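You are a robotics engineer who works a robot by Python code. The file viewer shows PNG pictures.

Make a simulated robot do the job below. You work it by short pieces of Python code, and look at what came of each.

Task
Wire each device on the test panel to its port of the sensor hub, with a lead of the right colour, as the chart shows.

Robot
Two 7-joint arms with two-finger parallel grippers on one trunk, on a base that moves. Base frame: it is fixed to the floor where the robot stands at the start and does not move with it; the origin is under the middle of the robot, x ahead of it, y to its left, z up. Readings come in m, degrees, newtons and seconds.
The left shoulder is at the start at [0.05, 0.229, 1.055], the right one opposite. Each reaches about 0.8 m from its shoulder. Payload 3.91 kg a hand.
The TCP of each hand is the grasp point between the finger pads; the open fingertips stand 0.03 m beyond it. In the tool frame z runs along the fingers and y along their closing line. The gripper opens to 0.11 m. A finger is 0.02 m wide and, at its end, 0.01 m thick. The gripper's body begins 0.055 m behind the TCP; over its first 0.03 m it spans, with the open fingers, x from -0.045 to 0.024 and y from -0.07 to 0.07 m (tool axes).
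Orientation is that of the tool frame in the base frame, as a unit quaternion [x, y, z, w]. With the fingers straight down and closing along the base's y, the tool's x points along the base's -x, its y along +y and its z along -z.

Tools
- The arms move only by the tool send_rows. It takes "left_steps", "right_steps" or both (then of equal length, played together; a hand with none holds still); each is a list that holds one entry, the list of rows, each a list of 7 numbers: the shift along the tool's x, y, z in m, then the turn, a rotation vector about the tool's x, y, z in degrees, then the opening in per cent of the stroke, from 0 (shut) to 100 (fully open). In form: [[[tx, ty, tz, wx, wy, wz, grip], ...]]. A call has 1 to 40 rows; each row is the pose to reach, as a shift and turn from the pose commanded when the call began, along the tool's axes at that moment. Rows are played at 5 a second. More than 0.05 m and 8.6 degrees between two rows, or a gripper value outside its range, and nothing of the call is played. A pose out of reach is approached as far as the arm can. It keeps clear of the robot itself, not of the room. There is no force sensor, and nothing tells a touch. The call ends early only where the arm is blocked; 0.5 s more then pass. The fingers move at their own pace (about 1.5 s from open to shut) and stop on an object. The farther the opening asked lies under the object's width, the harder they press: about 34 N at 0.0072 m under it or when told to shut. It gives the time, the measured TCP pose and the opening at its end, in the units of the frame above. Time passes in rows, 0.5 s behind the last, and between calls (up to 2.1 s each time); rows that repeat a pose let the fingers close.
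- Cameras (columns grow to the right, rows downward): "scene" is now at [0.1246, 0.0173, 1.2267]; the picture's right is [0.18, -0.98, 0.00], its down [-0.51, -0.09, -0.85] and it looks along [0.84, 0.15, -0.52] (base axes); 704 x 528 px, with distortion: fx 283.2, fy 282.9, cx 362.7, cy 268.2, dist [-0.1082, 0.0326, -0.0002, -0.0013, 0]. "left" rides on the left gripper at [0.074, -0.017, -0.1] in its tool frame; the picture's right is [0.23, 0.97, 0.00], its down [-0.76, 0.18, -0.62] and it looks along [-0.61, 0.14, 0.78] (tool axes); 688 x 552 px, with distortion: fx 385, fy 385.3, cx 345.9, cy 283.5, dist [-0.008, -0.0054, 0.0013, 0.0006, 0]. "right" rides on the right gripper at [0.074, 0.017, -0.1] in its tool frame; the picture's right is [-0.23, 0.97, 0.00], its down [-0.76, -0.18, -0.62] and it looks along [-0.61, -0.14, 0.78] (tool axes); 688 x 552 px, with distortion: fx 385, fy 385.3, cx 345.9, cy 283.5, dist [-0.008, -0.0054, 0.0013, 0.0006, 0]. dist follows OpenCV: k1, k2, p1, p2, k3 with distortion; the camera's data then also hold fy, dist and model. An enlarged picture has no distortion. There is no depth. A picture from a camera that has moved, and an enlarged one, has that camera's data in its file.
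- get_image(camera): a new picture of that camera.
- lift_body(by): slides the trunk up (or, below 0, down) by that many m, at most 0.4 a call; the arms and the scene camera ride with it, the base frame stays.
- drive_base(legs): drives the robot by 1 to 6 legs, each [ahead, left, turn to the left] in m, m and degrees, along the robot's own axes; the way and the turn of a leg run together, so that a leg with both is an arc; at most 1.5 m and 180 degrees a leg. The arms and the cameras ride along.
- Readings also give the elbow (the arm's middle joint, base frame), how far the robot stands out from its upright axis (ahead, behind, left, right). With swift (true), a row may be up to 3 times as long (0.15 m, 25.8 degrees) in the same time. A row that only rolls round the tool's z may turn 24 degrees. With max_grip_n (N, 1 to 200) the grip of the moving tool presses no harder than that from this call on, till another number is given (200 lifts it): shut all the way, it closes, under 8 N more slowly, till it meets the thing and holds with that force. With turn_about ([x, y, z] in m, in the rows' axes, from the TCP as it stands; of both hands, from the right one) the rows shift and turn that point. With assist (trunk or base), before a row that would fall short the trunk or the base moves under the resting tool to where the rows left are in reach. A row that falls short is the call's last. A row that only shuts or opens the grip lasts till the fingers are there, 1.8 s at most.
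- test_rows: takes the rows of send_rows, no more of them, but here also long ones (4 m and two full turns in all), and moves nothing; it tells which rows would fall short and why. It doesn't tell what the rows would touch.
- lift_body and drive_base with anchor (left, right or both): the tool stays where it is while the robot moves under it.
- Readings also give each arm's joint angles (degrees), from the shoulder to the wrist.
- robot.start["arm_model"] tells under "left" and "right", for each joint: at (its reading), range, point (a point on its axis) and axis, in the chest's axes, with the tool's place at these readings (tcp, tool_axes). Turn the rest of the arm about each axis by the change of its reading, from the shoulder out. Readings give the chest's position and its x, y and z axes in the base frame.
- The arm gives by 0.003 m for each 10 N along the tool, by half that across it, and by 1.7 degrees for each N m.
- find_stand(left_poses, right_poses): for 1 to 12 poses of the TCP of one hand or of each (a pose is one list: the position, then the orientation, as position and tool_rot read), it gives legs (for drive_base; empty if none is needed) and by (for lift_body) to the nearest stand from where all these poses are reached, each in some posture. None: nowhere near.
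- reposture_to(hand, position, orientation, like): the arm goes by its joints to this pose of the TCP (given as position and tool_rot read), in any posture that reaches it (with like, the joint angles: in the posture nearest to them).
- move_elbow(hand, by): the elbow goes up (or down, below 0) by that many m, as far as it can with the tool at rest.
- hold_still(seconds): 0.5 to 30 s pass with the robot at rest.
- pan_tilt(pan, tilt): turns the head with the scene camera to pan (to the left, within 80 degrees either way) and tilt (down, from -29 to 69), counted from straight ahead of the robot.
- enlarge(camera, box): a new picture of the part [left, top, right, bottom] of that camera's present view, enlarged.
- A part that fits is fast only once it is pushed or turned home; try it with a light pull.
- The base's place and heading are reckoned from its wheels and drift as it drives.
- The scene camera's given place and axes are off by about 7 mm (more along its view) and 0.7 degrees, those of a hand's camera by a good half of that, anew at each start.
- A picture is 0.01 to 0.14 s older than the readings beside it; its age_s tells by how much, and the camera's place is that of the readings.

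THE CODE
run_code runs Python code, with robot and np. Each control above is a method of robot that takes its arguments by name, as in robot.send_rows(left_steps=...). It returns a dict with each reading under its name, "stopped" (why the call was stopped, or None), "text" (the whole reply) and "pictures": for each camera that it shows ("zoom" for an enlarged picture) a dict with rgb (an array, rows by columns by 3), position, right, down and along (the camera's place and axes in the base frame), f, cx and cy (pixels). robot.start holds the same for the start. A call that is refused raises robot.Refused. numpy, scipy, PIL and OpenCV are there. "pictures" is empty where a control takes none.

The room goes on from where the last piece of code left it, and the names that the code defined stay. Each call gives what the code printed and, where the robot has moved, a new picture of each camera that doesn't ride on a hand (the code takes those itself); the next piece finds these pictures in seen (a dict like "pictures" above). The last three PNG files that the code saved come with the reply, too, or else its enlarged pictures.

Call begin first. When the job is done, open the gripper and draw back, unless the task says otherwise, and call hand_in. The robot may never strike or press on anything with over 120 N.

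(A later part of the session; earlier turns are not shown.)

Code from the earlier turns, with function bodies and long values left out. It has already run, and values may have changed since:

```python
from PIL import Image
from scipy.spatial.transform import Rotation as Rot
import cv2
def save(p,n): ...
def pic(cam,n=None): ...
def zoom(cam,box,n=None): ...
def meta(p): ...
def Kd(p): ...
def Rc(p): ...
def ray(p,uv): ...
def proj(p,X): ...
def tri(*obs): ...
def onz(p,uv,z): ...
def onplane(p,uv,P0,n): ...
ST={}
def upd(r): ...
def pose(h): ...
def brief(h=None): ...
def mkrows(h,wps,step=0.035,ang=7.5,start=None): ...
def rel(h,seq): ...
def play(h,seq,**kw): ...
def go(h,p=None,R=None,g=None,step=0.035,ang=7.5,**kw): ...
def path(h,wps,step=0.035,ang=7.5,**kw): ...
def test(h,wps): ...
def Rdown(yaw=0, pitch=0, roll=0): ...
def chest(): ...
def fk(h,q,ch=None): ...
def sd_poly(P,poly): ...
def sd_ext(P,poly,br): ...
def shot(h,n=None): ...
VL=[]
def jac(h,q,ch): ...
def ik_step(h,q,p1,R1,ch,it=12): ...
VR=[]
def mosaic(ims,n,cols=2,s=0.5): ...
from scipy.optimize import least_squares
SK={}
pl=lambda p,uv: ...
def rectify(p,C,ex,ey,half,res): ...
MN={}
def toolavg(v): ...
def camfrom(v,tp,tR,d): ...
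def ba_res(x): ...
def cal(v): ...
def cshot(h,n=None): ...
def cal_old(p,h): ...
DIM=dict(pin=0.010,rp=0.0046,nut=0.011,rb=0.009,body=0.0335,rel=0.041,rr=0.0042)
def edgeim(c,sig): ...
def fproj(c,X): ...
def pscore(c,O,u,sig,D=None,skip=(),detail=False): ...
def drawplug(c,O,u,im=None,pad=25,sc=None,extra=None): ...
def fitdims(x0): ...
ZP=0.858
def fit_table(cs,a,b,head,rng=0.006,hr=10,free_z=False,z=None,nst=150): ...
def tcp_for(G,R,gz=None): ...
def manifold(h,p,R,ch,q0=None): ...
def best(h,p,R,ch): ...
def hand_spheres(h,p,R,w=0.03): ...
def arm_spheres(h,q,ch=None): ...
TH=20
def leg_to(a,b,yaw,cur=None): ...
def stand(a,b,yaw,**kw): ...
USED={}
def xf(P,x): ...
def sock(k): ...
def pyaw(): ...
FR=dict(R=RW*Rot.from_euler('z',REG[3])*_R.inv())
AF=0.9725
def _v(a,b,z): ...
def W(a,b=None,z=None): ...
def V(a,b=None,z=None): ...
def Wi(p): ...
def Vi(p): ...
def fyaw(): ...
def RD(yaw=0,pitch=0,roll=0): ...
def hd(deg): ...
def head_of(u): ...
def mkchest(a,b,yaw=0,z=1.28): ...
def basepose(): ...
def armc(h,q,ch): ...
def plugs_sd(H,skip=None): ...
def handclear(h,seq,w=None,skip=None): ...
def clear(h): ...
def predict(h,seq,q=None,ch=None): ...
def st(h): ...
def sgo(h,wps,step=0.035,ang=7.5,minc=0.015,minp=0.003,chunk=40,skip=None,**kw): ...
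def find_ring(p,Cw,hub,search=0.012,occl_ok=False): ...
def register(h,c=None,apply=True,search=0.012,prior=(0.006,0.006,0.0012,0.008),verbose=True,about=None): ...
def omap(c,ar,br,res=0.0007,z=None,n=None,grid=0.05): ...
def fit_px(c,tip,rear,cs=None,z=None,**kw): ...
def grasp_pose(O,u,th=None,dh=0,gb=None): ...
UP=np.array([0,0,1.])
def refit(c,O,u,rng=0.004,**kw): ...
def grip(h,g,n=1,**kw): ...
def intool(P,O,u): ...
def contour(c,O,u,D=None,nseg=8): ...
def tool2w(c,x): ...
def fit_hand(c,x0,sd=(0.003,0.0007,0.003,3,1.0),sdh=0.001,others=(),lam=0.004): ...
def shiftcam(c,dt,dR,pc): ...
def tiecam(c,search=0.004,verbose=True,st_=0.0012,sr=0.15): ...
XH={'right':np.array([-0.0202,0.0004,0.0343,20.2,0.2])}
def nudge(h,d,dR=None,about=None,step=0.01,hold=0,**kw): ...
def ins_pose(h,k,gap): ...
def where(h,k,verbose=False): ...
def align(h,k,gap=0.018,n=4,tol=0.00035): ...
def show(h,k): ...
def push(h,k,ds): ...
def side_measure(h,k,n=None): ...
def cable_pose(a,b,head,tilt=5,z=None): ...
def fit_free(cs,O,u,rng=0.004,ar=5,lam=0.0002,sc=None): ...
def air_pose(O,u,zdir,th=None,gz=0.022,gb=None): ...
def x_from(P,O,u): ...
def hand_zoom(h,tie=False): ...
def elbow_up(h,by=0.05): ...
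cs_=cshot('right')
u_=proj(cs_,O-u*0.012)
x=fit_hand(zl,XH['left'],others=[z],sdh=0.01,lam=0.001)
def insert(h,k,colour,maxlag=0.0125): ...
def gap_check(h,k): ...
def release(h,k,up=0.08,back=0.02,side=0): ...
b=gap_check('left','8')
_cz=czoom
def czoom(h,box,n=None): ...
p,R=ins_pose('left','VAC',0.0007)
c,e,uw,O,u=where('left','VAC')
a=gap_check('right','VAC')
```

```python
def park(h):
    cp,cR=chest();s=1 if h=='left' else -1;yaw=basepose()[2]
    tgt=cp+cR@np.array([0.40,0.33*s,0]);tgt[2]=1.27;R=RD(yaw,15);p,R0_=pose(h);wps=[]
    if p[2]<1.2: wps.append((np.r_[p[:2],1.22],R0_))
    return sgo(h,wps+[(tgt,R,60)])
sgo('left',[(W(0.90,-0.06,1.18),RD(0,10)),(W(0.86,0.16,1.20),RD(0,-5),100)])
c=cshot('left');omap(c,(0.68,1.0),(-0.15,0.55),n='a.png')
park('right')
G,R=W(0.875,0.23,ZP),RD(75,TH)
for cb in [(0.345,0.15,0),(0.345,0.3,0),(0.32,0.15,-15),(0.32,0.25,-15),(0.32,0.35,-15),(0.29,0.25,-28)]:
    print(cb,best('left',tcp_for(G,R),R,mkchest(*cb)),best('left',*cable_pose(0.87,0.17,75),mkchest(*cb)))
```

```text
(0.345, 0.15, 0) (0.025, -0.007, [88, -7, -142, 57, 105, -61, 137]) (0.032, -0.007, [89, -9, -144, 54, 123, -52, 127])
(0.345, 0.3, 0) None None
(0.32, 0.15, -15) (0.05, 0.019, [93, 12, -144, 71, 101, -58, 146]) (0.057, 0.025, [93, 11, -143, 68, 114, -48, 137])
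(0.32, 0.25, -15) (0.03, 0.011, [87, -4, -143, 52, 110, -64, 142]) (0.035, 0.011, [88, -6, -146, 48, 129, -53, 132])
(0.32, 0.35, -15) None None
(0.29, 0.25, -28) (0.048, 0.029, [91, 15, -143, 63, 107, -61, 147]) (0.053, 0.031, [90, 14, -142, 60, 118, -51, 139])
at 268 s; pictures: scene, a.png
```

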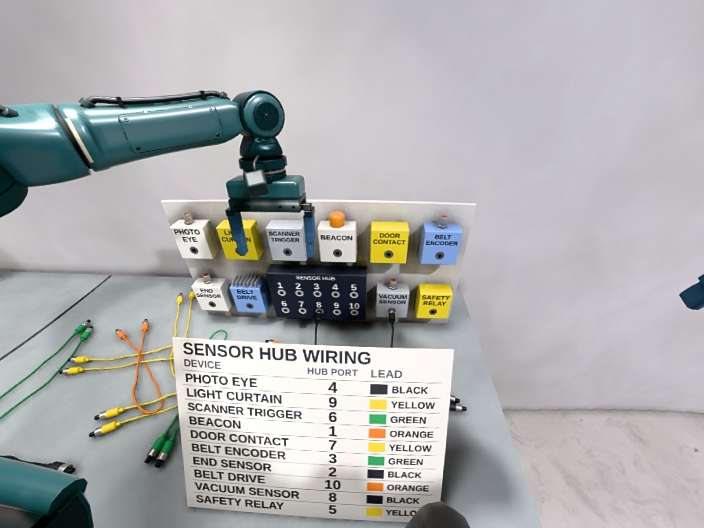

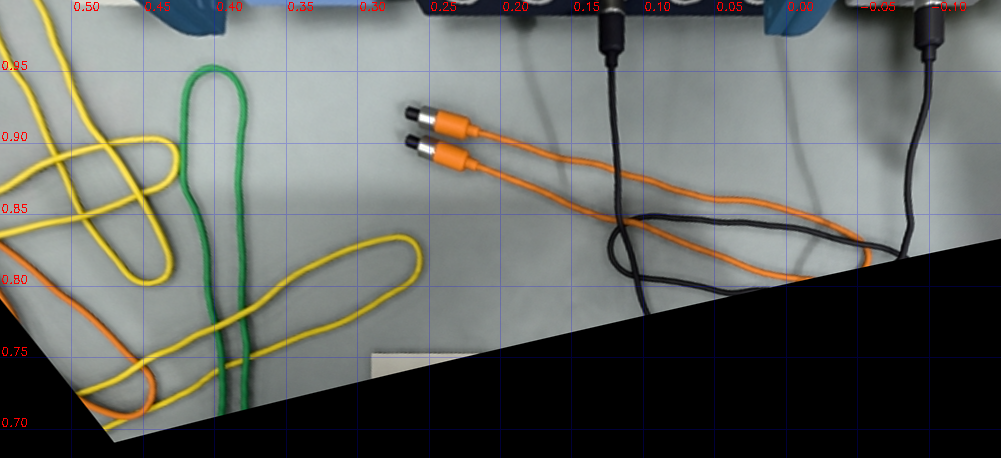

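```python
def stand(a,b,yaw,**kw):
    a0,b0,y0=basepose();amax=lambda y:0.513-0.012-0.14*np.cos(np.radians(y))-0.19*abs(np.sin(np.radians(y)))
    legs=[];cur=(a0,b0,y0)
    if np.hypot(a-a0,b-b0)>0.05 or abs(yaw-y0)>6:
        ab=min(a,a0,amax(y0),amax(yaw))-0.02-0.04*abs(b-b0)
        if a0>ab+0.012: legs.append(leg_to(ab,b0,y0,cur));cur=(ab,b0,y0)
        n=1+int(abs(yaw-y0)*abs(b-b0)>4)+int(abs(yaw-y0)*abs(b-b0)>12)
        c0=cur
        for i in range(1,n+1):
            t=(ab,c0[1]+(b-c0[1])*i/n,c0[2]+(yaw-c0[2])*i/n);legs.append(leg_to(*t,cur));cur=t
        r=upd(robot.drive_base(legs=legs,**kw))
        if r['stopped']: print('!!',r['stopped'],basepose());return False
    r=upd(robot.drive_base(legs=[leg_to(a,b,yaw)],**kw))
    if r['stopped']: print('!!',r['stopped'])
    print('stand',np.round(basepose(),3));return not r['stopped']
sgo('left',[(W(0.84,0.12,1.24),RD(0,10))])
stand(0.315,0.15,-14)
sgo('left',[(W(0.87,0.22,1.16),RD(10,8))]);register('left',search=0.02);c=cshot('left');register('left',c);c=cshot('left')
def fit_at(c,a,b,head,rng=0.008,hr=12):
    O,u,s=fit_table([c],a,b,head,rng=rng,hr=hr,nst=300);print('plug face',Wi(O),'head %.1f'%head_of(u),'score %.3f'%s);return O,u
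A_=fit_at(c,0.894,0.245,69,0.005);B_=fit_at(c,0.916,0.245,74,0.005)
mosaic([drawplug(c,*A_),drawplug(c,*B_)],'a.png',2,1);st('left')
```

```text
stand [  0.316   0.152 -13.787]
reg ['1', '2', '3', '4', '5', '6', '7', '9', '10', 'SCAN', 'DRIVE', 'END', 'CURT'] [ 0.6  1.3 -0.4] yaw 0.19 rms 0.17
reg ['1', '2', '3', '4', '5', '6', '7', '9', '10', 'SCAN', 'DRIVE', 'CURT'] [-0.1  0.  -0.3] yaw 0.01 rms 0.12
plug face [0.8992 0.2536 0.858 ] head 69.4 score 0.285
plug face [0.9195 0.2534 0.858 ] head 74.3 score 0.289
left [0.8697 0.2198 1.1599] hd 10.1 tilt 8.1 w 0.11 [116, 37, -114, 91, 103, -79, 74] {'chart': 0.124, 'panel': 0.077, 'table': 0.279, 'plugs': 0.205, 'arm_chart': 0.201}
at 274 s; pictures: scene, a.png
```

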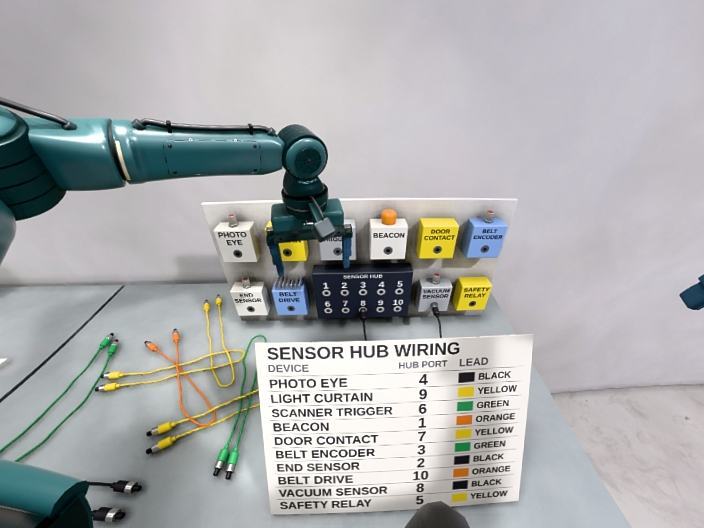

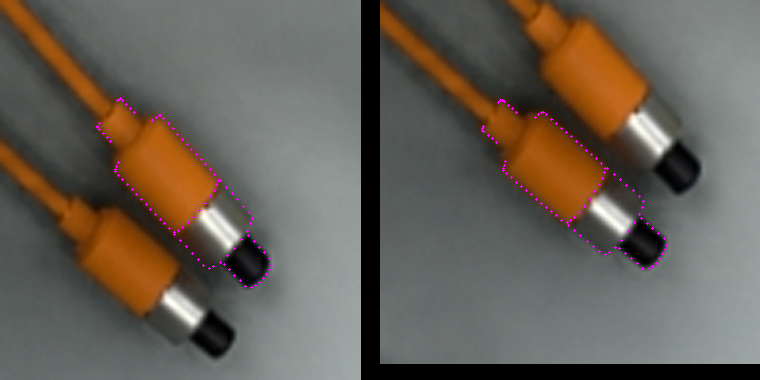

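```python
def descend(h,pg,Rg,g,hover=0.16,pre=None,elb=0.05):
    wps=(pre or [])+[(pg+UP*hover,Rg,g)]
    if not sgo(h,wps): return False
    pr=predict(h,mkrows(h,[(pg,Rg)]))
    if pr[0]<0.06 and elb: elbow_up(h,elb)
    return sgo(h,[(pg+UP*0.06,Rg)],step=0.03,chunk=2)
m=Wi(A_[0]-A_[1]*0.056);pg,Rg=cable_pose(m[0],m[1],69,tilt=12)
ok=descend('left',pg,Rg,13,hover=0.2);st('left')
ok=ok and sgo('left',[(pg+UP*0.02,Rg)],step=0.02,chunk=1) and sgo('left',[(pg,Rg)],step=0.008)
if ok:
    c=cshot('left','a.png');print(grip('left',0,2))
    sgo('left',[(pg+hd(69+90)*0.03+UP*0.001,Rg)],step=0.008);print(grip('left',12))
    p,R=pose('left');sgo('left',[(p+UP*0.07+hd(69)*0.035,R,26)],step=0.02);st('left');c=cshot('left','b.png')
```

```text
left [0.876  0.1949 0.9413] hd 68.8 tilt 11.9 w 0.014 [92, 20, -125, 74, 94, -67, 136] {'chart': 0.081, 'panel': 0.038, 'table': 0.061, 'plugs': 0.053, 'arm_chart': 0.068}
0.003
0.013
left [0.8616 0.2417 0.9523] hd 68.6 tilt 11.9 w 0.0292 [92, 31, -120, 84, 86, -70, 138] {'chart': 0.068, 'panel': 0.052, 'table': 0.072, 'plugs': 0.094, 'arm_chart': 0.064}
at 286 s; pictures: scene, a.png, b.png
```

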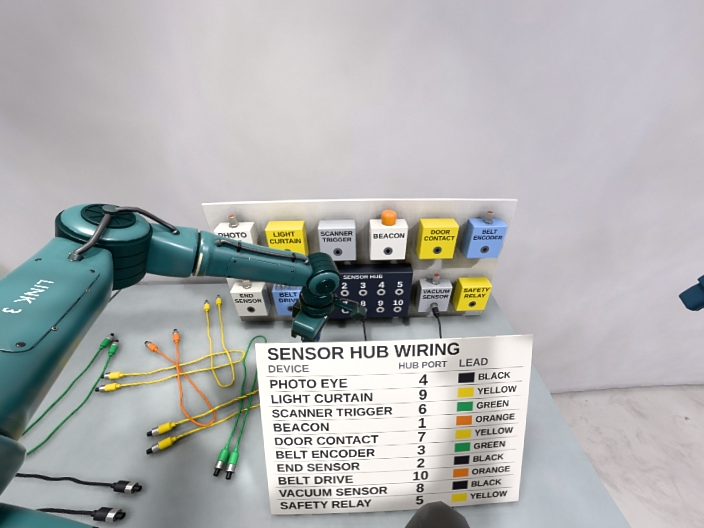

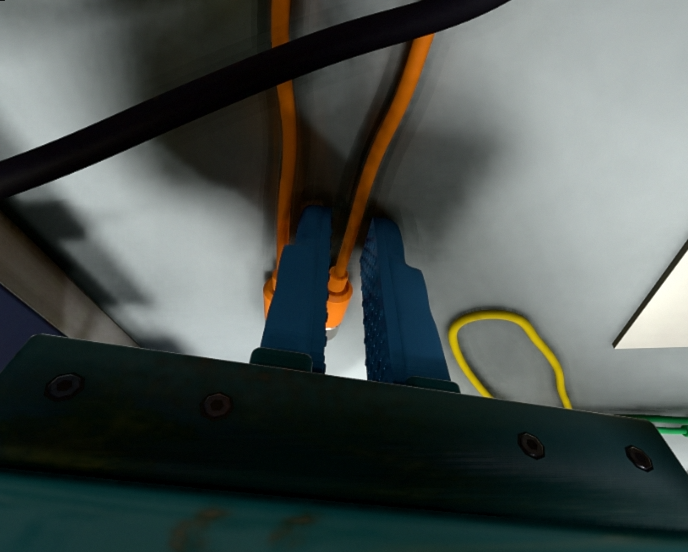

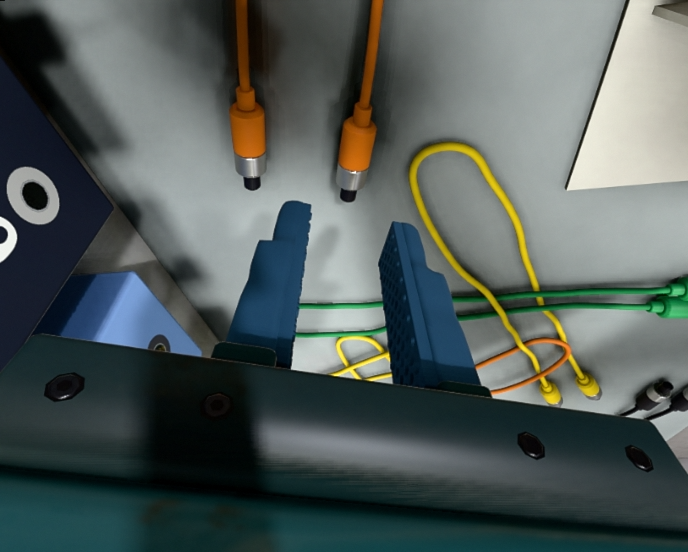

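```python
def pick(h,O,u,g=26,dh=0,pre=None,hover=0.16,off=0,th=None,look=True):
    pg,Rg=grasp_pose(O,u,dh=dh,th=th)
    if pose(h)[0][2]>pg[2]+0.1 or pre:
        if not descend(h,pg,Rg,g,hover=hover,pre=pre): return None
    elif not sgo(h,[(pg+UP*0.06,Rg,g)]): return None
    c=cshot(h);im0=None
    if look:
        O2,u2=refit(c,O,u,rng=0.006);im0=drawplug(c,O2,u2,pad=70)
        if np.linalg.norm(O2-O)>0.009: print('refit far off');Image.fromarray(im0).save('a.png');return None
        O,u=O2,u2
    pg,Rg=grasp_pose(O,u,dh=dh,th=th);pg=pg+hd(head_of(u)+90)*off
    if not(sgo(h,[(pg+UP*0.02,Rg)],step=0.02,chunk=1) and sgo(h,[(pg,Rg)],step=0.007)): return None
    w=grip(h,0,2);P=pose(h);print('width',w,'off target',(Vi(P[0]-pg)*1000).round(1))
    x0=x_from(((P[0]+pg)/2,Rg),O,u)
    if not 0.0135<w<0.017: save(cshot(h),'a.png');return None
    sgo(h,[(pg+UP*0.04,Rg)],step=0.014)
    z=hand_zoom(h);XH[h]=fit_hand(z,x0,sdh=0.0005,lam=0.003);print('expected',(x0[:3]*1000).round(1))
    mosaic([i for i in(im0,drawplug(z,*tool2w(z,XH[h]))) if i is not None],'a.png',2,0.8);return True
A_=fit_px(c,(348,201),(360,120))
ok=pick('left',*A_);st('left')
upd(robot.pan_tilt(pan=10,tilt=-29));Image.fromarray(cv2.resize(pic('scene')['rgb'],None,fx=0.6,fy=0.6)).save('b.png');upd(robot.pan_tilt(pan=18,tilt=25))
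```

```text
plug face [0.8683 0.2688 0.858 ] head 73.3 score 0.313
refit [0.868  0.2686 0.858 ] head 73.5 score 0.302 moved [-0.4 -0.2  0. ]
width 0.0145 off target [ 1.5 -0.8  0.4]
in hand [-19.91  -0.11  33.96] pitch 20.3 yaw 0.1 score 0.357
expected [-20.8   0.   33.8]
left [0.8583 0.2391 0.9231] hd 73.6 tilt 20.0 w 0.0145 [90, 25, -123, 80, 84, -74, 147] {'chart': 0.06, 'panel': 0.056, 'table': 0.043, 'plugs': 0.072, 'arm_chart': 0.044}
at 295 s; pictures: scene, a.png, b.png
```

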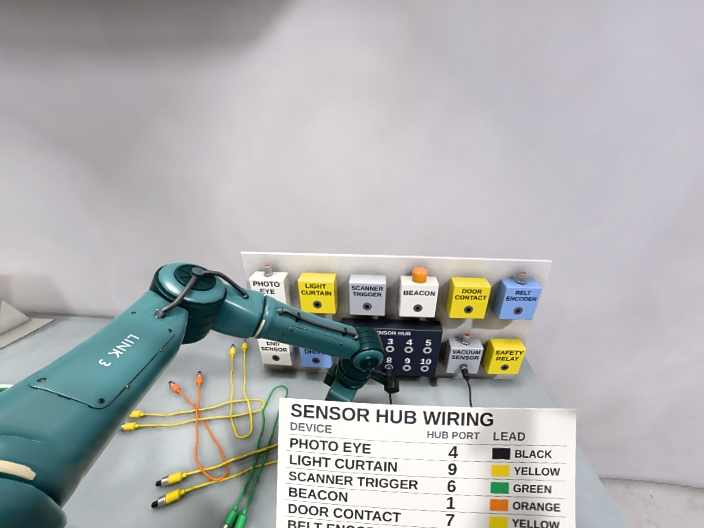

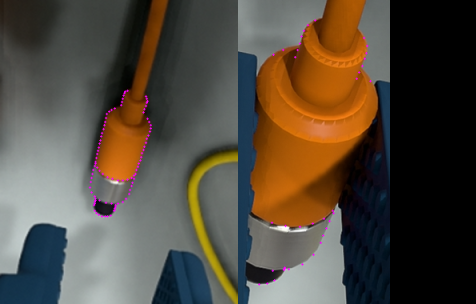

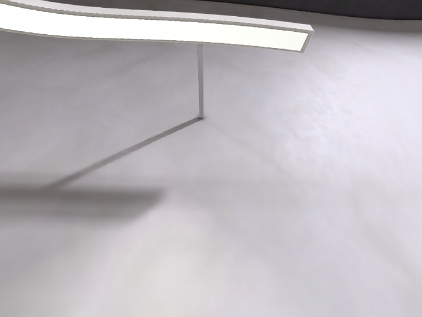

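```python
def HP(a,b,z,head,pitch,roll=0):
    R=RD(head,pitch,roll);return (tcp_for(W(a,b,z),R),R)
wps=[HP(0.86,0.28,1.02,70,20),HP(0.86,0.42,1.10,45,15),HP(0.85,0.50,1.2,15,20)]
print(predict('left',mkrows('left',wps)))
ok=sgo('left',wps,step=0.03);Sx=pic('scene','a.png')
wps=[HP(0.82,0.46,1.45,0,60),HP(0.80,0.34,1.65,-10,90),HP(0.80,0.26,1.80,-15,105)]
print(predict('left',mkrows('left',wps)))
ok=ok and sgo('left',wps,step=0.025);st('left')
upd(robot.pan_tilt(pan=18,tilt=5));upd(robot.hold_still(seconds=2))
```

```text
(0.059, 0.0, [136, 81, -116, 105, 86, -94, 51])
(0.264, 0.0, [156, 37, -87, 76, 64, -63, 45])
left [0.7756 0.2657 1.7918] hd -14.5 tilt 105.2 w 0.0145 [152, 37, -80, 78, 59, -67, 44] {'chart': 0.53, 'panel': 0.529, 'table': 0.812, 'plugs': 0.779, 'arm_chart': 0.267}
at 308 s; pictures: scene, a.png
```

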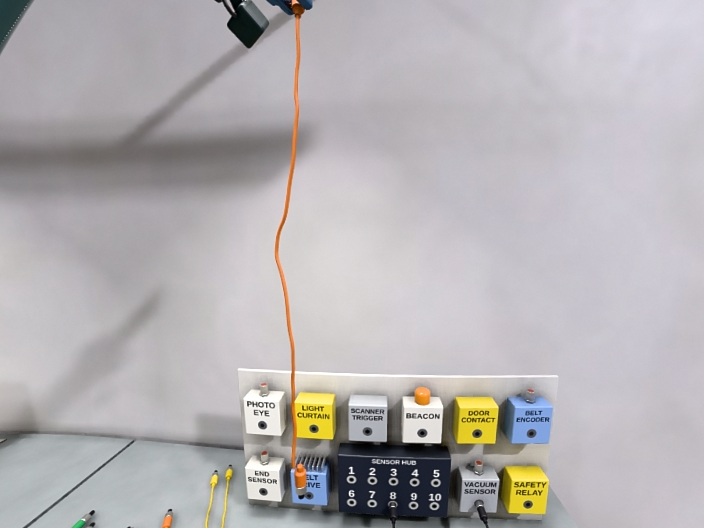

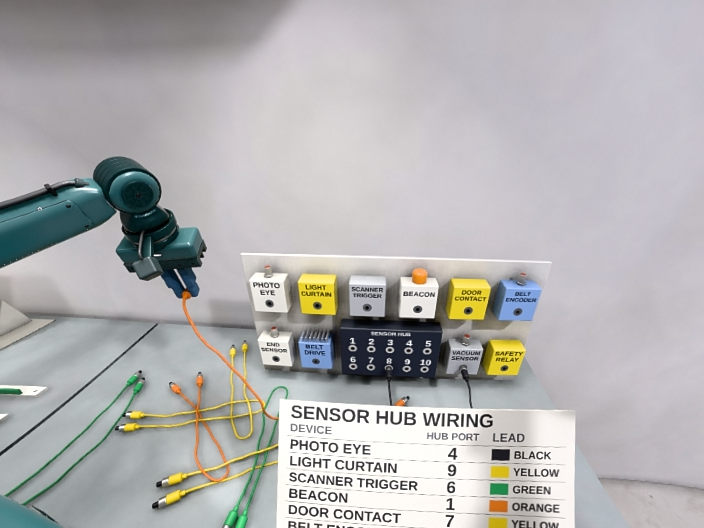

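```python
ok=sgo('left',[HP(0.80,0.24,1.875,-15,108)],step=0.015);st('left')
def Rair(zhead): return RD(zhead+180,-70)
G=W(0.80,0.24,1.21)
for zh in(45,60,75):
    Rl=Rair(zh);print(zh,best('right',tcp_for(G,Rl),Rl,chest()))
st('right')
Rl=Rair(65)
for nm,wps in(('cw',[HP(0.66,-0.1,1.26,-70,0),HP(0.70,0.0,1.27,-115,-30),(tcp_for(G,Rl,0.14),Rl)]),('ccw',[HP(0.66,-0.1,1.26,90,0),HP(0.66,-0.1,1.26,180,0),HP(0.70,0.0,1.27,245,-30),(tcp_for(G,Rl,0.14),Rl)])):
    s=mkrows('right',wps);print(nm,predict('right',s),handclear('right',s))
upd(robot.pan_tilt(pan=18,tilt=12))
Sx=pic('scene');u_=proj(Sx,G);Sz=zoom('scene',[u_[0]-60,u_[1]-60,u_[0]+60,u_[1]+50],'a.png')
```

```text
left [0.7748 0.2485 1.8657] hd -15.1 tilt 108.0 w 0.0145 [155, 23, -79, 52, 62, -61, 32] {'chart': 0.599, 'panel': 0.585, 'table': 0.881, 'plugs': 0.841, 'arm_chart': 0.267}
45 (0.123, 0.123, [140, -10, -135, 107, 163, 30, 169])
60 (0.116, 0.116, [119, 7, -120, 101, 145, 9, 154])
75 (0.122, 0.122, [102, 13, -104, 90, 156, -17, 122])
right [ 0.6199 -0.2632  1.2699] hd -13.7 tilt 15.1 w 0.0663 [136, 71, -108, 115, 104, -96, 42] {'chart': 0.16, 'panel': 0.333, 'table': 0.389, 'plugs': 0.446, 'arm_chart': 0.332}
cw (0.158, 0.0, [113, 33, -107, 113, 126, -9, 159]) {'chart': 0.105, 'panel': 0.189, 'table': 0.387, 'plugs': 0.337}
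ccw (0.238, 0.1691, [92, 36, -55, 124, 103, -51, -169]) {'chart': 0.105, 'panel': 0.189, 'table': 0.387, 'plugs': 0.337}
at 313 s; pictures: scene, a.png
```

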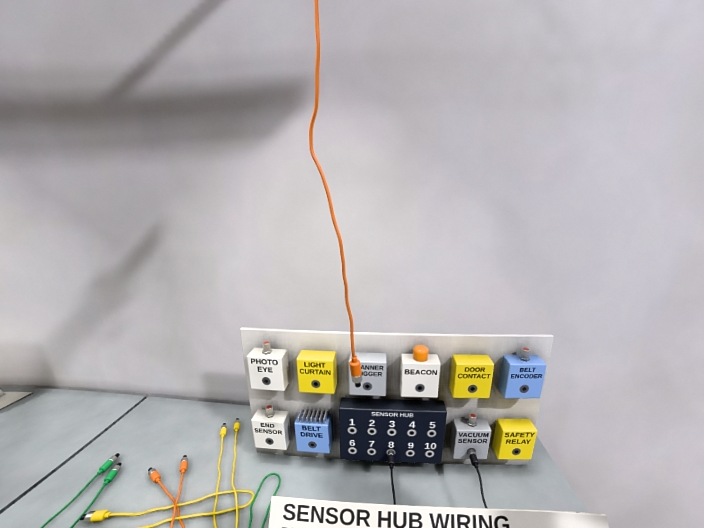

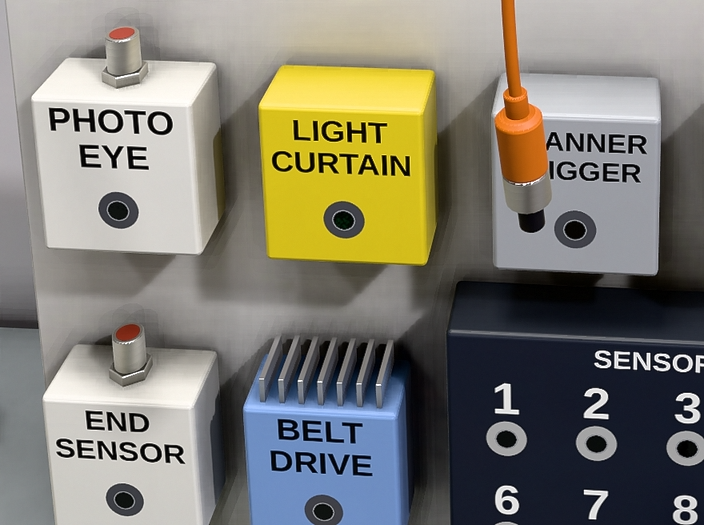

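```python
Rl=Rair(80)
wps=[HP(0.66,-0.1,1.27,-60,0),HP(0.72,-0.02,1.28,-100,-30),(tcp_for(G,Rl,0.16),Rl)]
ok=sgo('right',wps);st('right')
def colmask(im,col):
    hsv=cv2.cvtColor(im,cv2.COLOR_RGB2HSV).astype(int);H,S,Vv=hsv[...,0],hsv[...,1],hsv[...,2]
    if col=='orange': return (H>=5)&(H<=17)&(S>150)&(Vv>70)
    if col=='yellow': return (H>=20)&(H<=35)&(S>140)&(Vv>70)
    if col=='green': return (H>=55)&(H<=82)&(S>110)&(Vv>45)
    return Vv<55
def blob(c,col,P,rad=110,k=9):
    m=cv2.morphologyEx(colmask(c['rgb'],col).astype(np.uint8),cv2.MORPH_OPEN,cv2.getStructuringElement(cv2.MORPH_ELLIPSE,(k,k)))
    n,l,s,cen=cv2.connectedComponentsWithStats(m);u=proj(c,P)
    d=[np.linalg.norm(cen[i]-u) for i in range(1,n)]
    if not d or min(d)>rad: return None
    return cen[1+int(np.argmin(d))]
for rep in range(2):
    tr_=[]
    for i in range(6):
        upd(robot.hold_still(seconds=0.5));c=cshot('right');tr_.append(blob(c,'orange',G))
    print(ST['t'],[None if t is None else t.round(0).tolist() for t in tr_])
    if rep==0: upd(robot.hold_still(seconds=20))
save(c,'a.png')
```

```text
right [0.7764 0.0922 1.2663] hd -99.8 tilt 70.3 w 0.0663 [93, 33, -85, 95, 143, -41, 127] {'chart': 0.12, 'panel': 0.165, 'table': 0.395, 'plugs': 0.334, 'arm_chart': 0.147}
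323.2 [[327.0, 67.0], [366.0, 98.0], [309.0, 64.0], [354.0, 84.0], [341.0, 88.0], [316.0, 64.0]]
346.5 [[337.0, 80.0], [337.0, 80.0], [337.0, 80.0], [337.0, 80.0], [338.0, 80.0], [337.0, 80.0]]
at 346 s; pictures: scene, a.png
```

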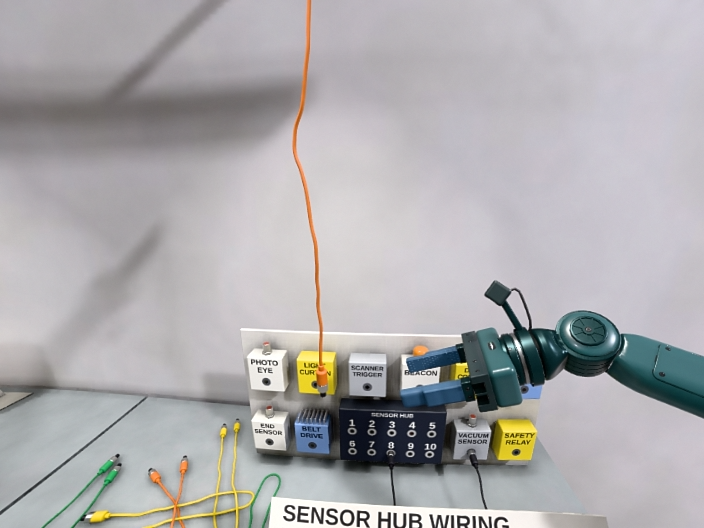

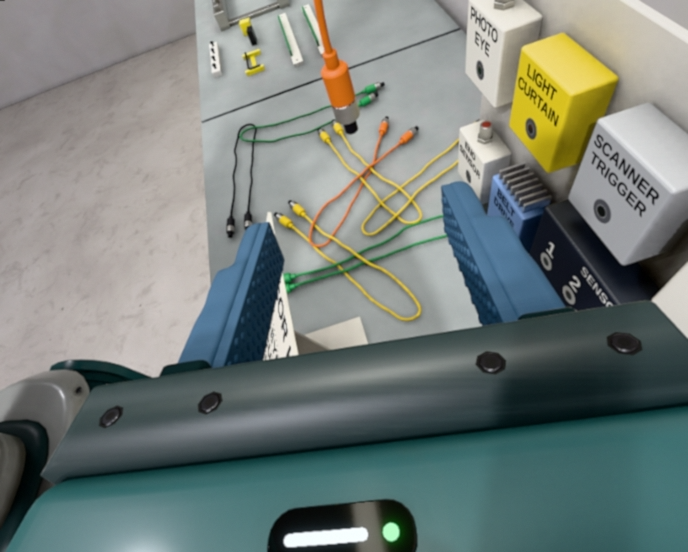

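```python
def other(h): return 'left' if h=='right' else 'right'
def held_pose(h):
    p,R=pose(h);return tool2w(dict(tp=p,tR=R),XH[h])
def air_locate(h,zh,zr=(0.64,0.72),side=0.05):
    o=other(h);O,u=held_pose(o);top=O-u*0.055;Rl=Rair(zh);dn=np.array([0,0,-1.])
    G=top+dn*0.635
    if not sgo(h,[(tcp_for(G,Rl,0.10)+hd(zh+90)*side,Rl,60)],step=0.025): return None
    c1=cshot(h)
    if not sgo(h,[(tcp_for(G,Rl,0.10)-hd(zh+90)*side*0.4,Rl,60)],step=0.02): return None
    c2=cshot(h)
    cand=[top+dn*L+hd(zh+90)*y+hd(zh)*x for L in np.arange(0.60,0.71,0.004) for y in np.arange(-0.012,0.0121,0.003) for x in(-0.01,0,0.01)]
    s=[pscore(c1,P,dn,3)+pscore(c2,P,dn,3) for P in cand];P=cand[int(np.argmax(s))]
    O2,u2=fit_free([c1,c2],P,dn,rng=0.005,ar=3);print('hang',(Vi(O2-top)*1000).round(1))
    pg,Rg=air_pose(O2,u2,hd(zh))
    if not sgo(h,[(pg-Rg.apply([0,0,0.04]),Rg,40)],step=0.015): return None
    c3=cshot(h);O3,u3=fit_free([c1,c2,c3],O2,u2,rng=0.002,ar=2)
    mosaic([drawplug(c,O3,u3) for c in(c1,c2,c3)],'a.png',3,0.7);return O3,u3,zh
AL=air_locate('right',80);st('right')
```

```text
free [0.7996 0.2345 1.2231] [ 0.0511  0.0315 -0.9982] score 0.296
hang [   1.1   -5.6 -616.3]
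free [0.7997 0.235  1.2231] [ 0.0498  0.0427 -0.9978] score 0.297
right [0.7889 0.1772 1.2653] hd -100.4 tilt 72.1 w 0.0441 [94, 20, -87, 90, 138, -31, 130] {'chart': 0.12, 'panel': 0.159, 'table': 0.391, 'plugs': 0.337, 'arm_chart': 0.14}
at 350 s; pictures: scene, a.png
```

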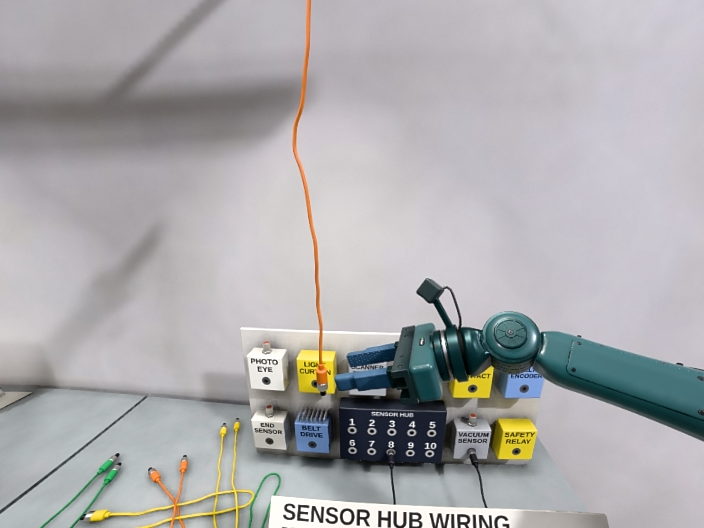

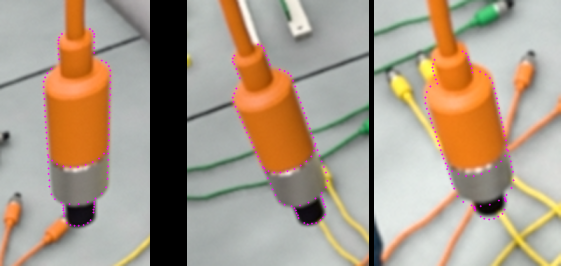

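```python
def air_grasp(h,O,u,zh):
    pg,Rg=air_pose(O,u,hd(zh))
    if not sgo(h,[(pg,Rg)],step=0.008): return False
    w=grip(h,0,2);P=pose(h);x0=x_from(((P[0]+pg)/2,Rg),O,u);print('width',w,'expected',(x0[:3]*1000).round(1),x0[3].round(1))
    if not 0.0135<w<0.017: return False
    z=hand_zoom(h);x=fit_hand(z,x0,sdh=0.0015,lam=0.002)
    v=x[:3]-MN[h][0];XH[h]=x.copy();XH[h][:3]-=0.0008*v/np.linalg.norm(v)
    Image.fromarray(drawplug(z,*tool2w(z,x))).save('a.png');return True
ok=air_grasp('right',*AL)
ok=ok and sgo('left',[HP(0.81,0.30,1.70,-10,90),HP(0.82,0.42,1.50,0,60)],step=0.03)
ok=ok and sgo('right',[HP(0.80,0.17,1.24,-100,-35),HP(0.81,0.10,1.22,-55,0),HP(0.84,0.05,1.20,0,15)])
ok=ok and sgo('left',[HP(0.84,0.36,1.22,0,20)])
st('left');st('right');upd(robot.pan_tilt(pan=10,tilt=30))
for cb in [(0.345,0.15,0),(0.34,0.12,5),(0.33,0.12,10)]:
    print(cb,[best(h,*ins_pose(h,k,0.03),mkchest(*cb)) for h,k in(('left','DRIVE'),('right','10'))])
```

```text
width 0.0147 expected [-19.3   0.   29.7] 20.0
in hand [-18.91   0.51  31.45] pitch 17.8 yaw 0.0 score 0.378
left [0.831  0.3614 1.243 ] hd 0.2 tilt 19.7 w 0.0145 [123, 66, -102, 111, 92, -92, 58] {'chart': 0.157, 'panel': 0.128, 'table': 0.363, 'plugs': 0.369, 'arm_chart': 0.256}
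right [0.8334 0.05   1.2262] hd 0.1 tilt 15.0 w 0.0147 [117, 6, -105, 73, 107, -78, 50] {'chart': 0.138, 'panel': 0.123, 'table': 0.346, 'plugs': 0.285, 'arm_chart': 0.237}
(0.345, 0.15, 0) [(0.085, 0.079, [106, 17, -144, 85, 90, -34, 70]), (0.074, 0.038, [103, 10, -144, 78, 99, -36, 66])]
(0.34, 0.12, 5) [(0.077, 0.071, [104, 13, -145, 78, 99, -32, 58]), (0.078, 0.042, [103, 13, -143, 80, 95, -37, 72])]
(0.33, 0.12, 10) [(0.069, 0.062, [101, 5, -144, 68, 108, -34, 48]), (0.081, 0.046, [104, 19, -144, 84, 92, -37, 75])]
at 364 s; pictures: scene, a.png
```

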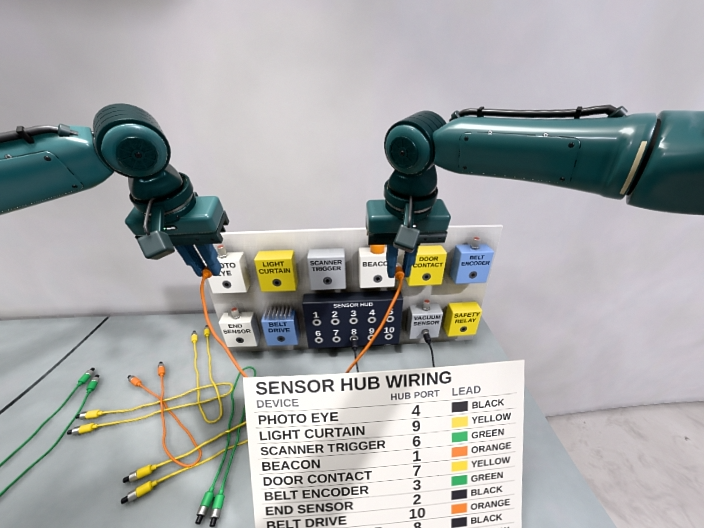

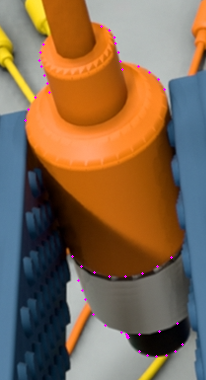

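```python
stand(0.34,0.13,3,anchor='both')
def approach(h,k,above=0.15,gap=0.036,pre=None):
    p,R=ins_pose(h,k,gap);ab=max(min(above,1.2-p[2]),0.05)
    if not sgo(h,(pre or [])+[(p+UP*ab+V(-0.01,0,0),R)]): return False
    x=register(h,search=0.02)
    if x is not None and np.abs(x[:2]).max()>0.003: register(h)
    p,R=ins_pose(h,k,gap)
    if predict(h,mkrows(h,[(p,R)]))[0]<0.06: elbow_up(h)
    ok=sgo(h,[(p,R)],step=0.025,chunk=3);st(h);return ok
def recheck(h):
    z=hand_zoom(h);x0=XH[h].copy();x=fit_hand(z,x0,sdh=0.0004,sd=(0.002,0.0007,0.002,2,1),lam=0.004);print('   change',((x-x0)[:3]*1000).round(1),(x-x0)[3:].round(1));return x,drawplug(z,*tool2w(z,x0))
sgo('left',[HP(0.85,0.36,1.14,0,20)])
if approach('right','10'):
    x,im=recheck('right');save(cshot('right'),'b.png')
    if insert('right','10','orange'): mosaic([im,release('right','10')],'a.png',2,0.7)
```

```text
stand [0.338 0.126 2.912]
reg ['1', '2', '3', '4', '6', '7', '9', 'RELAY', 'ENC'] [-0.7 -4.6  0.2] yaw -0.45 rms 0.05
reg ['1', '2', '3', '4', '6', '7', '9', 'RELAY', 'ENC'] [-0.   0.   0.2] yaw -0.00 rms 0.04
right [0.9093 0.0319 0.9488] hd -0.1 tilt 17.8 w 0.0147 [95, 21, -126, 82, 81, -50, 72] {'chart': 0.051, 'panel': 0.038, 'table': 0.068, 'plugs': 0.063, 'arm_chart': 0.061}
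in hand [-18.58   0.42  31.21] pitch 18.5 yaw -0.4 score 0.315
   change [-0.1 -0.2  0.4] [ 0.7 -0.4]
tie ['7', '9', 'RELAY'] [ 0.29 -0.11  0.74] [ 0.04 -0.01  0.  ] rms 0.02
  face [-35.96  -1.8    0.63] tip [-24.36  -1.82   0.63] axis deg [-0.06 -0.01]
  face [-18.31   0.33   1.36] tip [-6.71  0.31  1.36] axis deg [-0.11 -0.04]
  face [-18.     0.48   0.12] tip [-6.4   0.47  0.1 ] axis deg [-0.06 -0.05]
['-13.5:[-12.7, 1.9, -0.8]', '-13.5:[-12.8, 0.5, 0.2]', '-10.5:[-11.2, 0.5, 0.9]', '-7.5:[-9.5, 0.5, 0.9]', '-5.0:[-8.1, 0.4, 1.3]', '-2.5:[-6.1, 0.5, 0.7]', '0.0:[-5.7, 0.5, 1.0]', '2.5:[-2.0, 0.4, 1.1]', '5.0:[-2.2, 0.3, 1.5]', '7.5:[-1.3, 0.5, 0.8]', '10.0:[-2.0, 0.3, 1.3]', '12.5:[-1.4, 0.4, 0.6]'] not seated
at 386 s; pictures: scene, b.png
```

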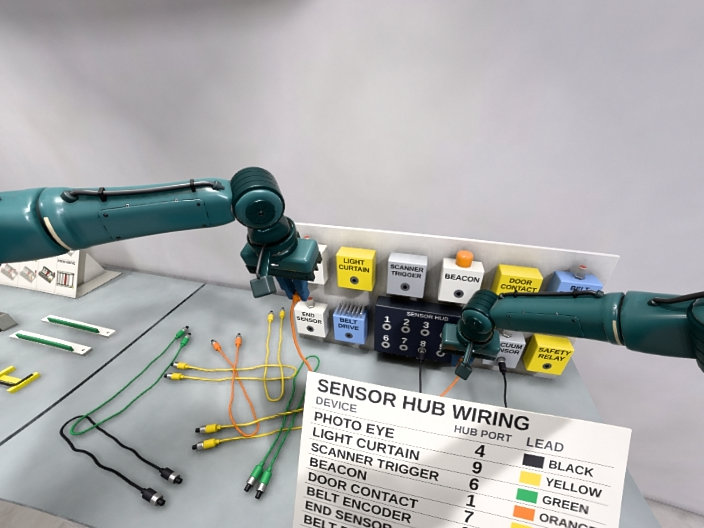

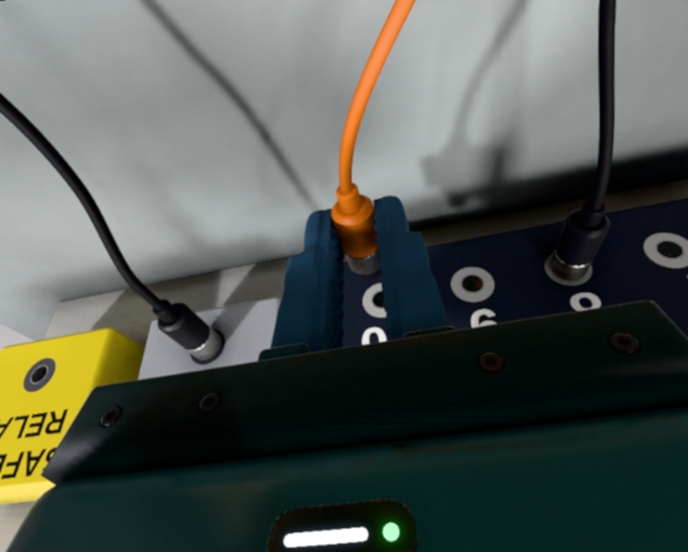

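```python
push('right','10',[0,-2.5,2.5])
z=hand_zoom('right',True);x=fit_hand(z,XH['right'],sdh=0.0015,lam=0.002);O,u=tool2w(z,x);print((Wi(O)-SK['10'])*1000)
USED['10']='orange'
im=release('right','10');mosaic([drawplug(z,O,u),im],'a.png',2,1)
```

```text
+0 face [-1.56  0.4   0.48] axis [-0.1  -0.49] w 0.0147
  +-2.5 face [-1.49  0.42  0.34] axis [-0.04 -0.18] w 0.0147
  +2.5 face [-1.63  0.4   0.38] axis [-0.06 -0.32] w 0.0147
in hand [-18.11   0.56  30.99] pitch 18.3 yaw -0.2 score 0.286
[-1.8869  0.3691  0.1107]
gap at 10 0.50 mm score 0.35
at 391 s; pictures: scene, a.png
```

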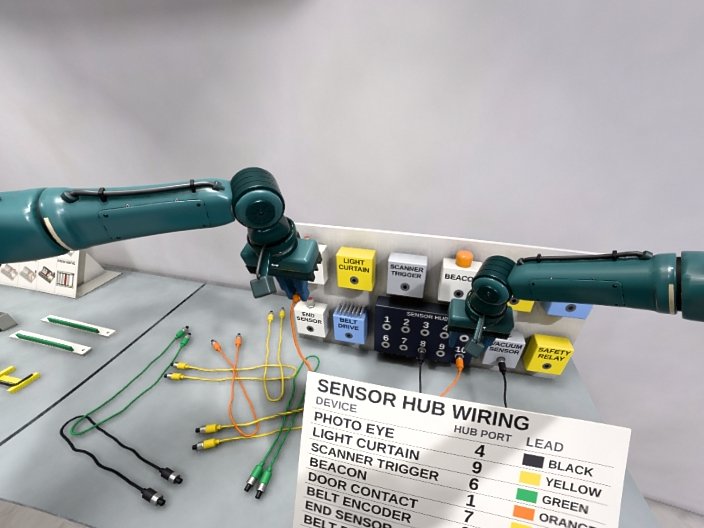

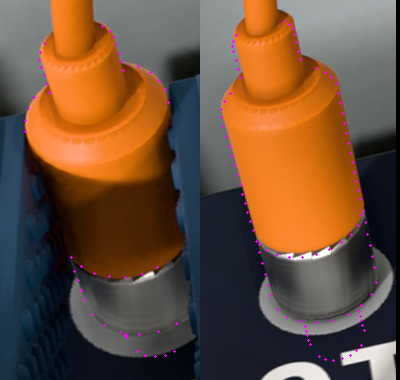

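```python
def gmask(h):
    m=np.zeros((552,688),np.uint8)
    P={'left':[(0,300),(100,205),(170,168),(205,175),(205,245),(145,345),(505,392),(462,275),(485,232),(520,238),(570,290),(640,400),(688,420),(688,552),(0,552)],
       'right':[(30,470),(95,370),(150,280),(200,225),(228,228),(246,268),(212,365),(540,305),(492,220),(492,165),(530,160),(590,200),(688,290),(688,552),(0,552)]}[h]
    cv2.fillPoly(m,[np.array(P,np.int32)],1);return m
_U=USED;USED={}
CV=[]
for v in VL+VR:
    c=cal(v);c=shiftcam(c,*tiecam(c,search=0.016,st_=0.02,sr=2,verbose=False));c=shiftcam(c,*tiecam(c,search=0.003,st_=0.005,sr=0.5,verbose=False));CV.append(c)
USED=_U
LM={};RES=0.0003
def patch(c,C,hw,hh):
    gx=np.arange(-int(hw/RES),int(hw/RES)+1)*RES;gy=np.arange(-int(hh/RES),int(hh/RES)+1)*RES
    X=W((C+gx[None,:,None]*np.array([0,-1,0])+gy[:,None,None]*np.array([0,0,-1])).reshape(-1,3));uv=fproj(c,X).reshape(len(gy),len(gx),2).astype(np.float32)
    return cv2.remap(c['rgb'],uv[...,0],uv[...,1],cv2.INTER_CUBIC).astype(np.float32).mean(2),uv
spec={'n'+k:(SK[k]+[0,0,0.0215],0.016 if k=='10' else 0.011,0.0108) for k in SK if k.isdigit()}
for i,b in enumerate((0.155,0.124,0.093)): spec['h%d'%i]=(np.array([AF,b,1.031]),0.015,0.008)
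for k in SK:
    if not k.isdigit():
        for i,db in enumerate((0.016,-0.016)): spec[k+str(i)]=(SK[k]+[0,db,0.032 if k!='BEACON' else 0.041],0.016,0.009)
ims=[]
for n,(C,hw,hh) in spec.items():
    bst=None
    for c in CV:
        if ((W(C)-c['position'])@c['along'])<0.05: continue
        g,uv=patch(c,C,hw,hh)
        if uv.min()<3 or uv[...,0].max()>684 or uv[...,1].max()>548 or gmask(c['h'])[uv[...,1].astype(int),uv[...,0].astype(int)].any(): continue
        s=np.linalg.norm(uv[-1,0]-uv[0,0])/hh*(1 if c['h']=='left' else 0.8)
        if bst is None or s>bst[0]: bst=(s,g)
    if bst: LM[n]=(C,hw,hh,bst[1]);ims.append(np.repeat(cv2.normalize(bst[1],None,0,255,cv2.NORM_MINMAX).astype(np.uint8)[...,None],3,2))
print(list(LM));mosaic(ims,'a.png',9,0.8)
def find_lm(c,n,search):
    C,hw,hh,T=LM[n];Xc=(W(C)-c['position'])@Rc(c)
    if Xc[2]<0.03 or np.hypot(Xc[0],Xc[1])>1.2*Xc[2]: return None
    u=proj(c,W(C))
    if not(15<u[0]<673 and 15<u[1]<420): return None
    g,uv=patch(c,C,hw+search,hh+search);m=cv2.matchTemplate(cv2.GaussianBlur(g,(0,0),1.2),cv2.GaussianBlur(T,(0,0),1.2),cv2.TM_CCOEFF_NORMED);_,sc,_,(x,y)=cv2.minMaxLoc(m)
    if sc<0.9 or not(0<x<m.shape[1]-1 and 0<y<m.shape[0]-1): return None
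    dx=x+0.5*(m[y,x-1]-m[y,x+1])/(m[y,x-1]-2*m[y,x]+m[y,x+1])-(m.shape[1]-1)/2;dy=y+0.5*(m[y-1,x]-m[y+1,x])/(m[y-1,x]-2*m[y,x]+m[y+1,x])-(m.shape[0]-1)/2
    return proj(c,W(C+[0,-dx*RES,-dy*RES]))
def marks(c,search):
    ob=[(k,SK[k],find_ring(c,SK[k],k.isdigit(),search)) for k in SK if k not in USED];ob=[(k,P,o[0]) for k,P,o in ob if o]
    ob+=[o for o in[(n,LM[n][0],find_lm(c,n,search)) for n in LM] if o[2] is not None]
    return [o[0] for o in ob],np.array([o[1] for o in ob]),np.array([o[2] for o in ob])
def tiecam(c,search=0.004,verbose=True,st_=0.0012,sr=0.15):
    ks,P,U=marks(c,search);c['nmarks']=len(ks)
    if not ks: print('tie: no marks');return np.zeros(3),Rot.identity(),c['tp']
    P=W(P);pc=c['tp']
    f=least_squares(lambda x:np.r_[((fproj(shiftcam(c,x[:3],Rot.from_rotvec(x[3:]),pc),P)-U)/0.2).ravel(),x[:3]/st_,x[3:]/np.radians(sr)],np.zeros(6),loss='soft_l1',x_scale=0.001);x=f.x
    if verbose: print('tie',' '.join(ks),(Vi(x[:3])*1000).round(2),'rms %.2f'%(0.2*np.sqrt(np.mean(f.fun[:-6]**2))))
    return x[:3],Rot.from_rotvec(x[3:]),pc
def register(h,c=None,search=0.012,prior=(0.006,0.006,0.0012,0.008),verbose=True):
    c=cshot(h) if c is None else c;ks,P,U=marks(c,search)
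    if len(ks)<3: print('register: too few',ks);return None
    pc=P.mean(0);T=lambda x:Rot.from_euler('z',x[3]).apply(P-pc)+pc+x[:3]
    f=least_squares(lambda x:np.r_[((fproj(c,W(T(x)))-U)/0.15).ravel(),x/np.array(prior)],np.zeros(4),loss='soft_l1',x_scale=0.001);x=f.x
    if verbose: print('reg',len(ks),(x[:3]*1000).round(1),'yaw %.2f'%np.degrees(x[3]),'rms %.2f'%(0.15*np.sqrt(np.mean(f.fun[:-4]**2))))
    p0=W(pc+np.r_[x[:2],0]);FR['R']=FR['R']*Rot.from_euler('z',x[3]);FR['t']=p0-FR['R'].apply(pc);return x
tiecam(cshot('right'));tiecam(cshot('left'));
```

```text
['n1', 'n2', 'n3', 'n4', 'n5', 'n6', 'n7', 'n8', 'n9', 'n10', 'h0', 'h1', 'h2', 'VAC0', 'VAC1', 'BEACON0', 'BEACON1', 'SCAN0', 'SCAN1', 'DRIVE0', 'DRIVE1', 'END0', 'END1', 'CURT0', 'CURT1', 'RELAY0', 'RELAY1', 'DOOR0', 'DOOR1', 'ENC0', 'ENC1']
tie 2 3 5 7 9 RELAY n3 n5 n7 n8 n10 VAC1 RELAY0 RELAY1 [-0.12 -1.31  0.51] rms 0.08
tie 1 2 3 6 7 SCAN DRIVE END CURT n1 n2 n6 n7 n8 h0 DRIVE0 DRIVE1 END0 CURT0 CURT1 [-0.05 -1.49 -0.24] rms 0.06
at 391 s; pictures: a.png
```

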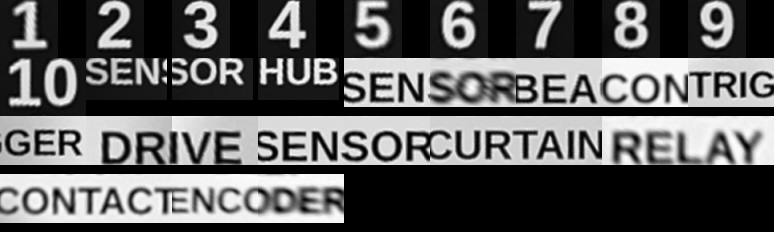

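```python
def insert(h,k,colour,maxlag=0.0115):
    c,e=align(h,k,0.018,n=3,tol=0.0006);cmd=e[0];log=[]
    def stepf(d,lat=(0,0)):
        nonlocal cmd
        ok=nudge(h,V(d,*lat),step=0.002);cmd+=d;c,e,uw,O,u=where(h,k);log.append('%.1f:(%.1f %.1f %.1f)'%(cmd*1000,*(e*1000)));return ok,e,uw
    ok,e,uw=stepf(-0.014-cmd);et=e+uw*DIM['pin']
    for i in range(3):
        if np.abs(et[1:]).max()<0.0006: break
        ok,e,uw=stepf(0,-0.7*et[1:]);et=e+uw*DIM['pin']
    cmd=e[0];ok,e,uw=stepf(-0.0105-cmd);ok,e,uw=stepf(0.003);ok,e,uw=stepf(0.0025)
    if e[0]<-0.0098:
        print(' '.join(log),'pin does not enter');nudge(h,V(-0.018-cmd,0,0));return False
    seated=False
    while cmd-e[0]<maxlag and ok:
        p=e[0];ok,e,uw=stepf(0.0025)
        if e[0]>-0.0022 and e[0]-p<0.0004: seated=True;break
    if not seated: print(' '.join(log),'not seated');nudge(h,V(e[0]-cmd,0,0));return False
    ok,e,uw=stepf(e[0]-cmd);e0=e[0];ok,e,uw=stepf(-0.003);held=abs(e[0]-e0)<0.0005;ok,e,uw=stepf(0.003)
    print(' '.join(log));print('seated',round(e0*1000,2),'holds' if held else 'MOVED on pull')
    if held: USED[k]=colour
    return held
def plug_in(h,k,colour,n='a.png',rel={},**kw):
    if not approach(h,k,**kw): return False
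    x,im=recheck(h)
    if np.abs(x-XH[h])[:3].max()>0.0013 or abs(x[3]-XH[h][3])>2.5: print('plug moved in the hand?');Image.fromarray(im).save(n);return False
    if insert(h,k,colour): Image.fromarray(cv2.resize(release(h,k,**rel),None,fx=0.7,fy=0.7)).save(n);return True
    save(cshot(h),n);return False
park('right')
plug_in('left','DRIVE','orange')
upd(robot.pan_tilt(pan=0,tilt=35))
```

```text
reg 20 [-0.8  1.4 -0.2] yaw 0.03 rms 0.10
left [0.9074 0.3096 0.9627] hd 0.1 tilt 19.9 w 0.0144 [87, 29, -111, 82, 72, -56, 59] {'chart': 0.047, 'panel': 0.042, 'table': 0.082, 'plugs': 0.147, 'arm_chart': 0.073}
in hand [-20.29  -0.1   34.07] pitch 19.8 yaw -0.1 score 0.323
   change [-0.4  0.   0.1] [-0.5 -0.2]
tie 6 7 END n6 [-0.94 -0.01  0.12] rms 0.02
  face [-35.27   1.29   1.59] tip [-23.67   1.34   1.52] axis deg [ 0.25 -0.37]
  face [-19.29  -1.43  -0.13] tip [-7.69 -1.4  -0.21] axis deg [ 0.17 -0.39]
  face [-17.39   0.4   -0.02] tip [-5.79  0.46 -0.1 ] axis deg [ 0.29 -0.4 ]
-14.0:(-15.1 -0.1 -0.2) -10.5:(-10.2 0.3 0.3) -7.5:(-8.9 0.3 0.3) -5.0:(-6.8 0.2 0.3) -2.5:(-6.1 0.3 0.3) -0.0:(-5.0 0.2 0.3) 2.5:(-1.0 0.2 0.3) 5.0:(-1.0 0.2 0.3) -1.0:(-1.0 0.2 0.3) -4.0:(-1.0 0.2 0.2) -1.0:(-1.0 0.2 0.3)
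seated -0.98 holds
gap at DRIVE 0.50 mm score 0.32
at 411 s; pictures: scene, a.png
```

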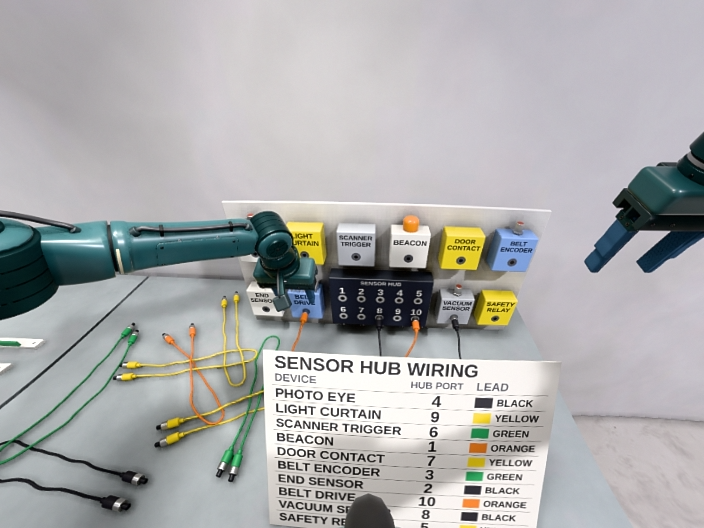

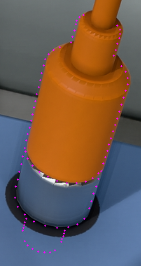

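```python
park('left')
stand(0.335,0.50,0)
sgo('left',[HP(0.86,0.52,1.06,0,-12)+(100,)]);c=cshot('left');register('left',c,search=0.02);c=cshot('left')
omap(c,(0.62,0.98),(0.33,0.80),0.0005,n='a.png');st('left')
sgo('left',[HP(0.95,0.56,1.05,0,0)]);c2=cshot('left');omap(c2,(0.78,1.16),(0.36,0.86),0.0006,n='b.png')
upd(robot.pan_tilt(pan=0,tilt=40))
```

```text
stand [ 0.333  0.502 -0.169]
register: too few ['END0']
left [0.8658 0.5185 1.0863] hd 0.0 tilt 11.9 w 0.11 [95, 2, -102, 52, 110, -92, 48] {'chart': 0.208, 'panel': 0.048, 'table': 0.206, 'plugs': 0.194, 'arm_chart': 0.292}
at 425 s; pictures: scene, a.png, b.png
```

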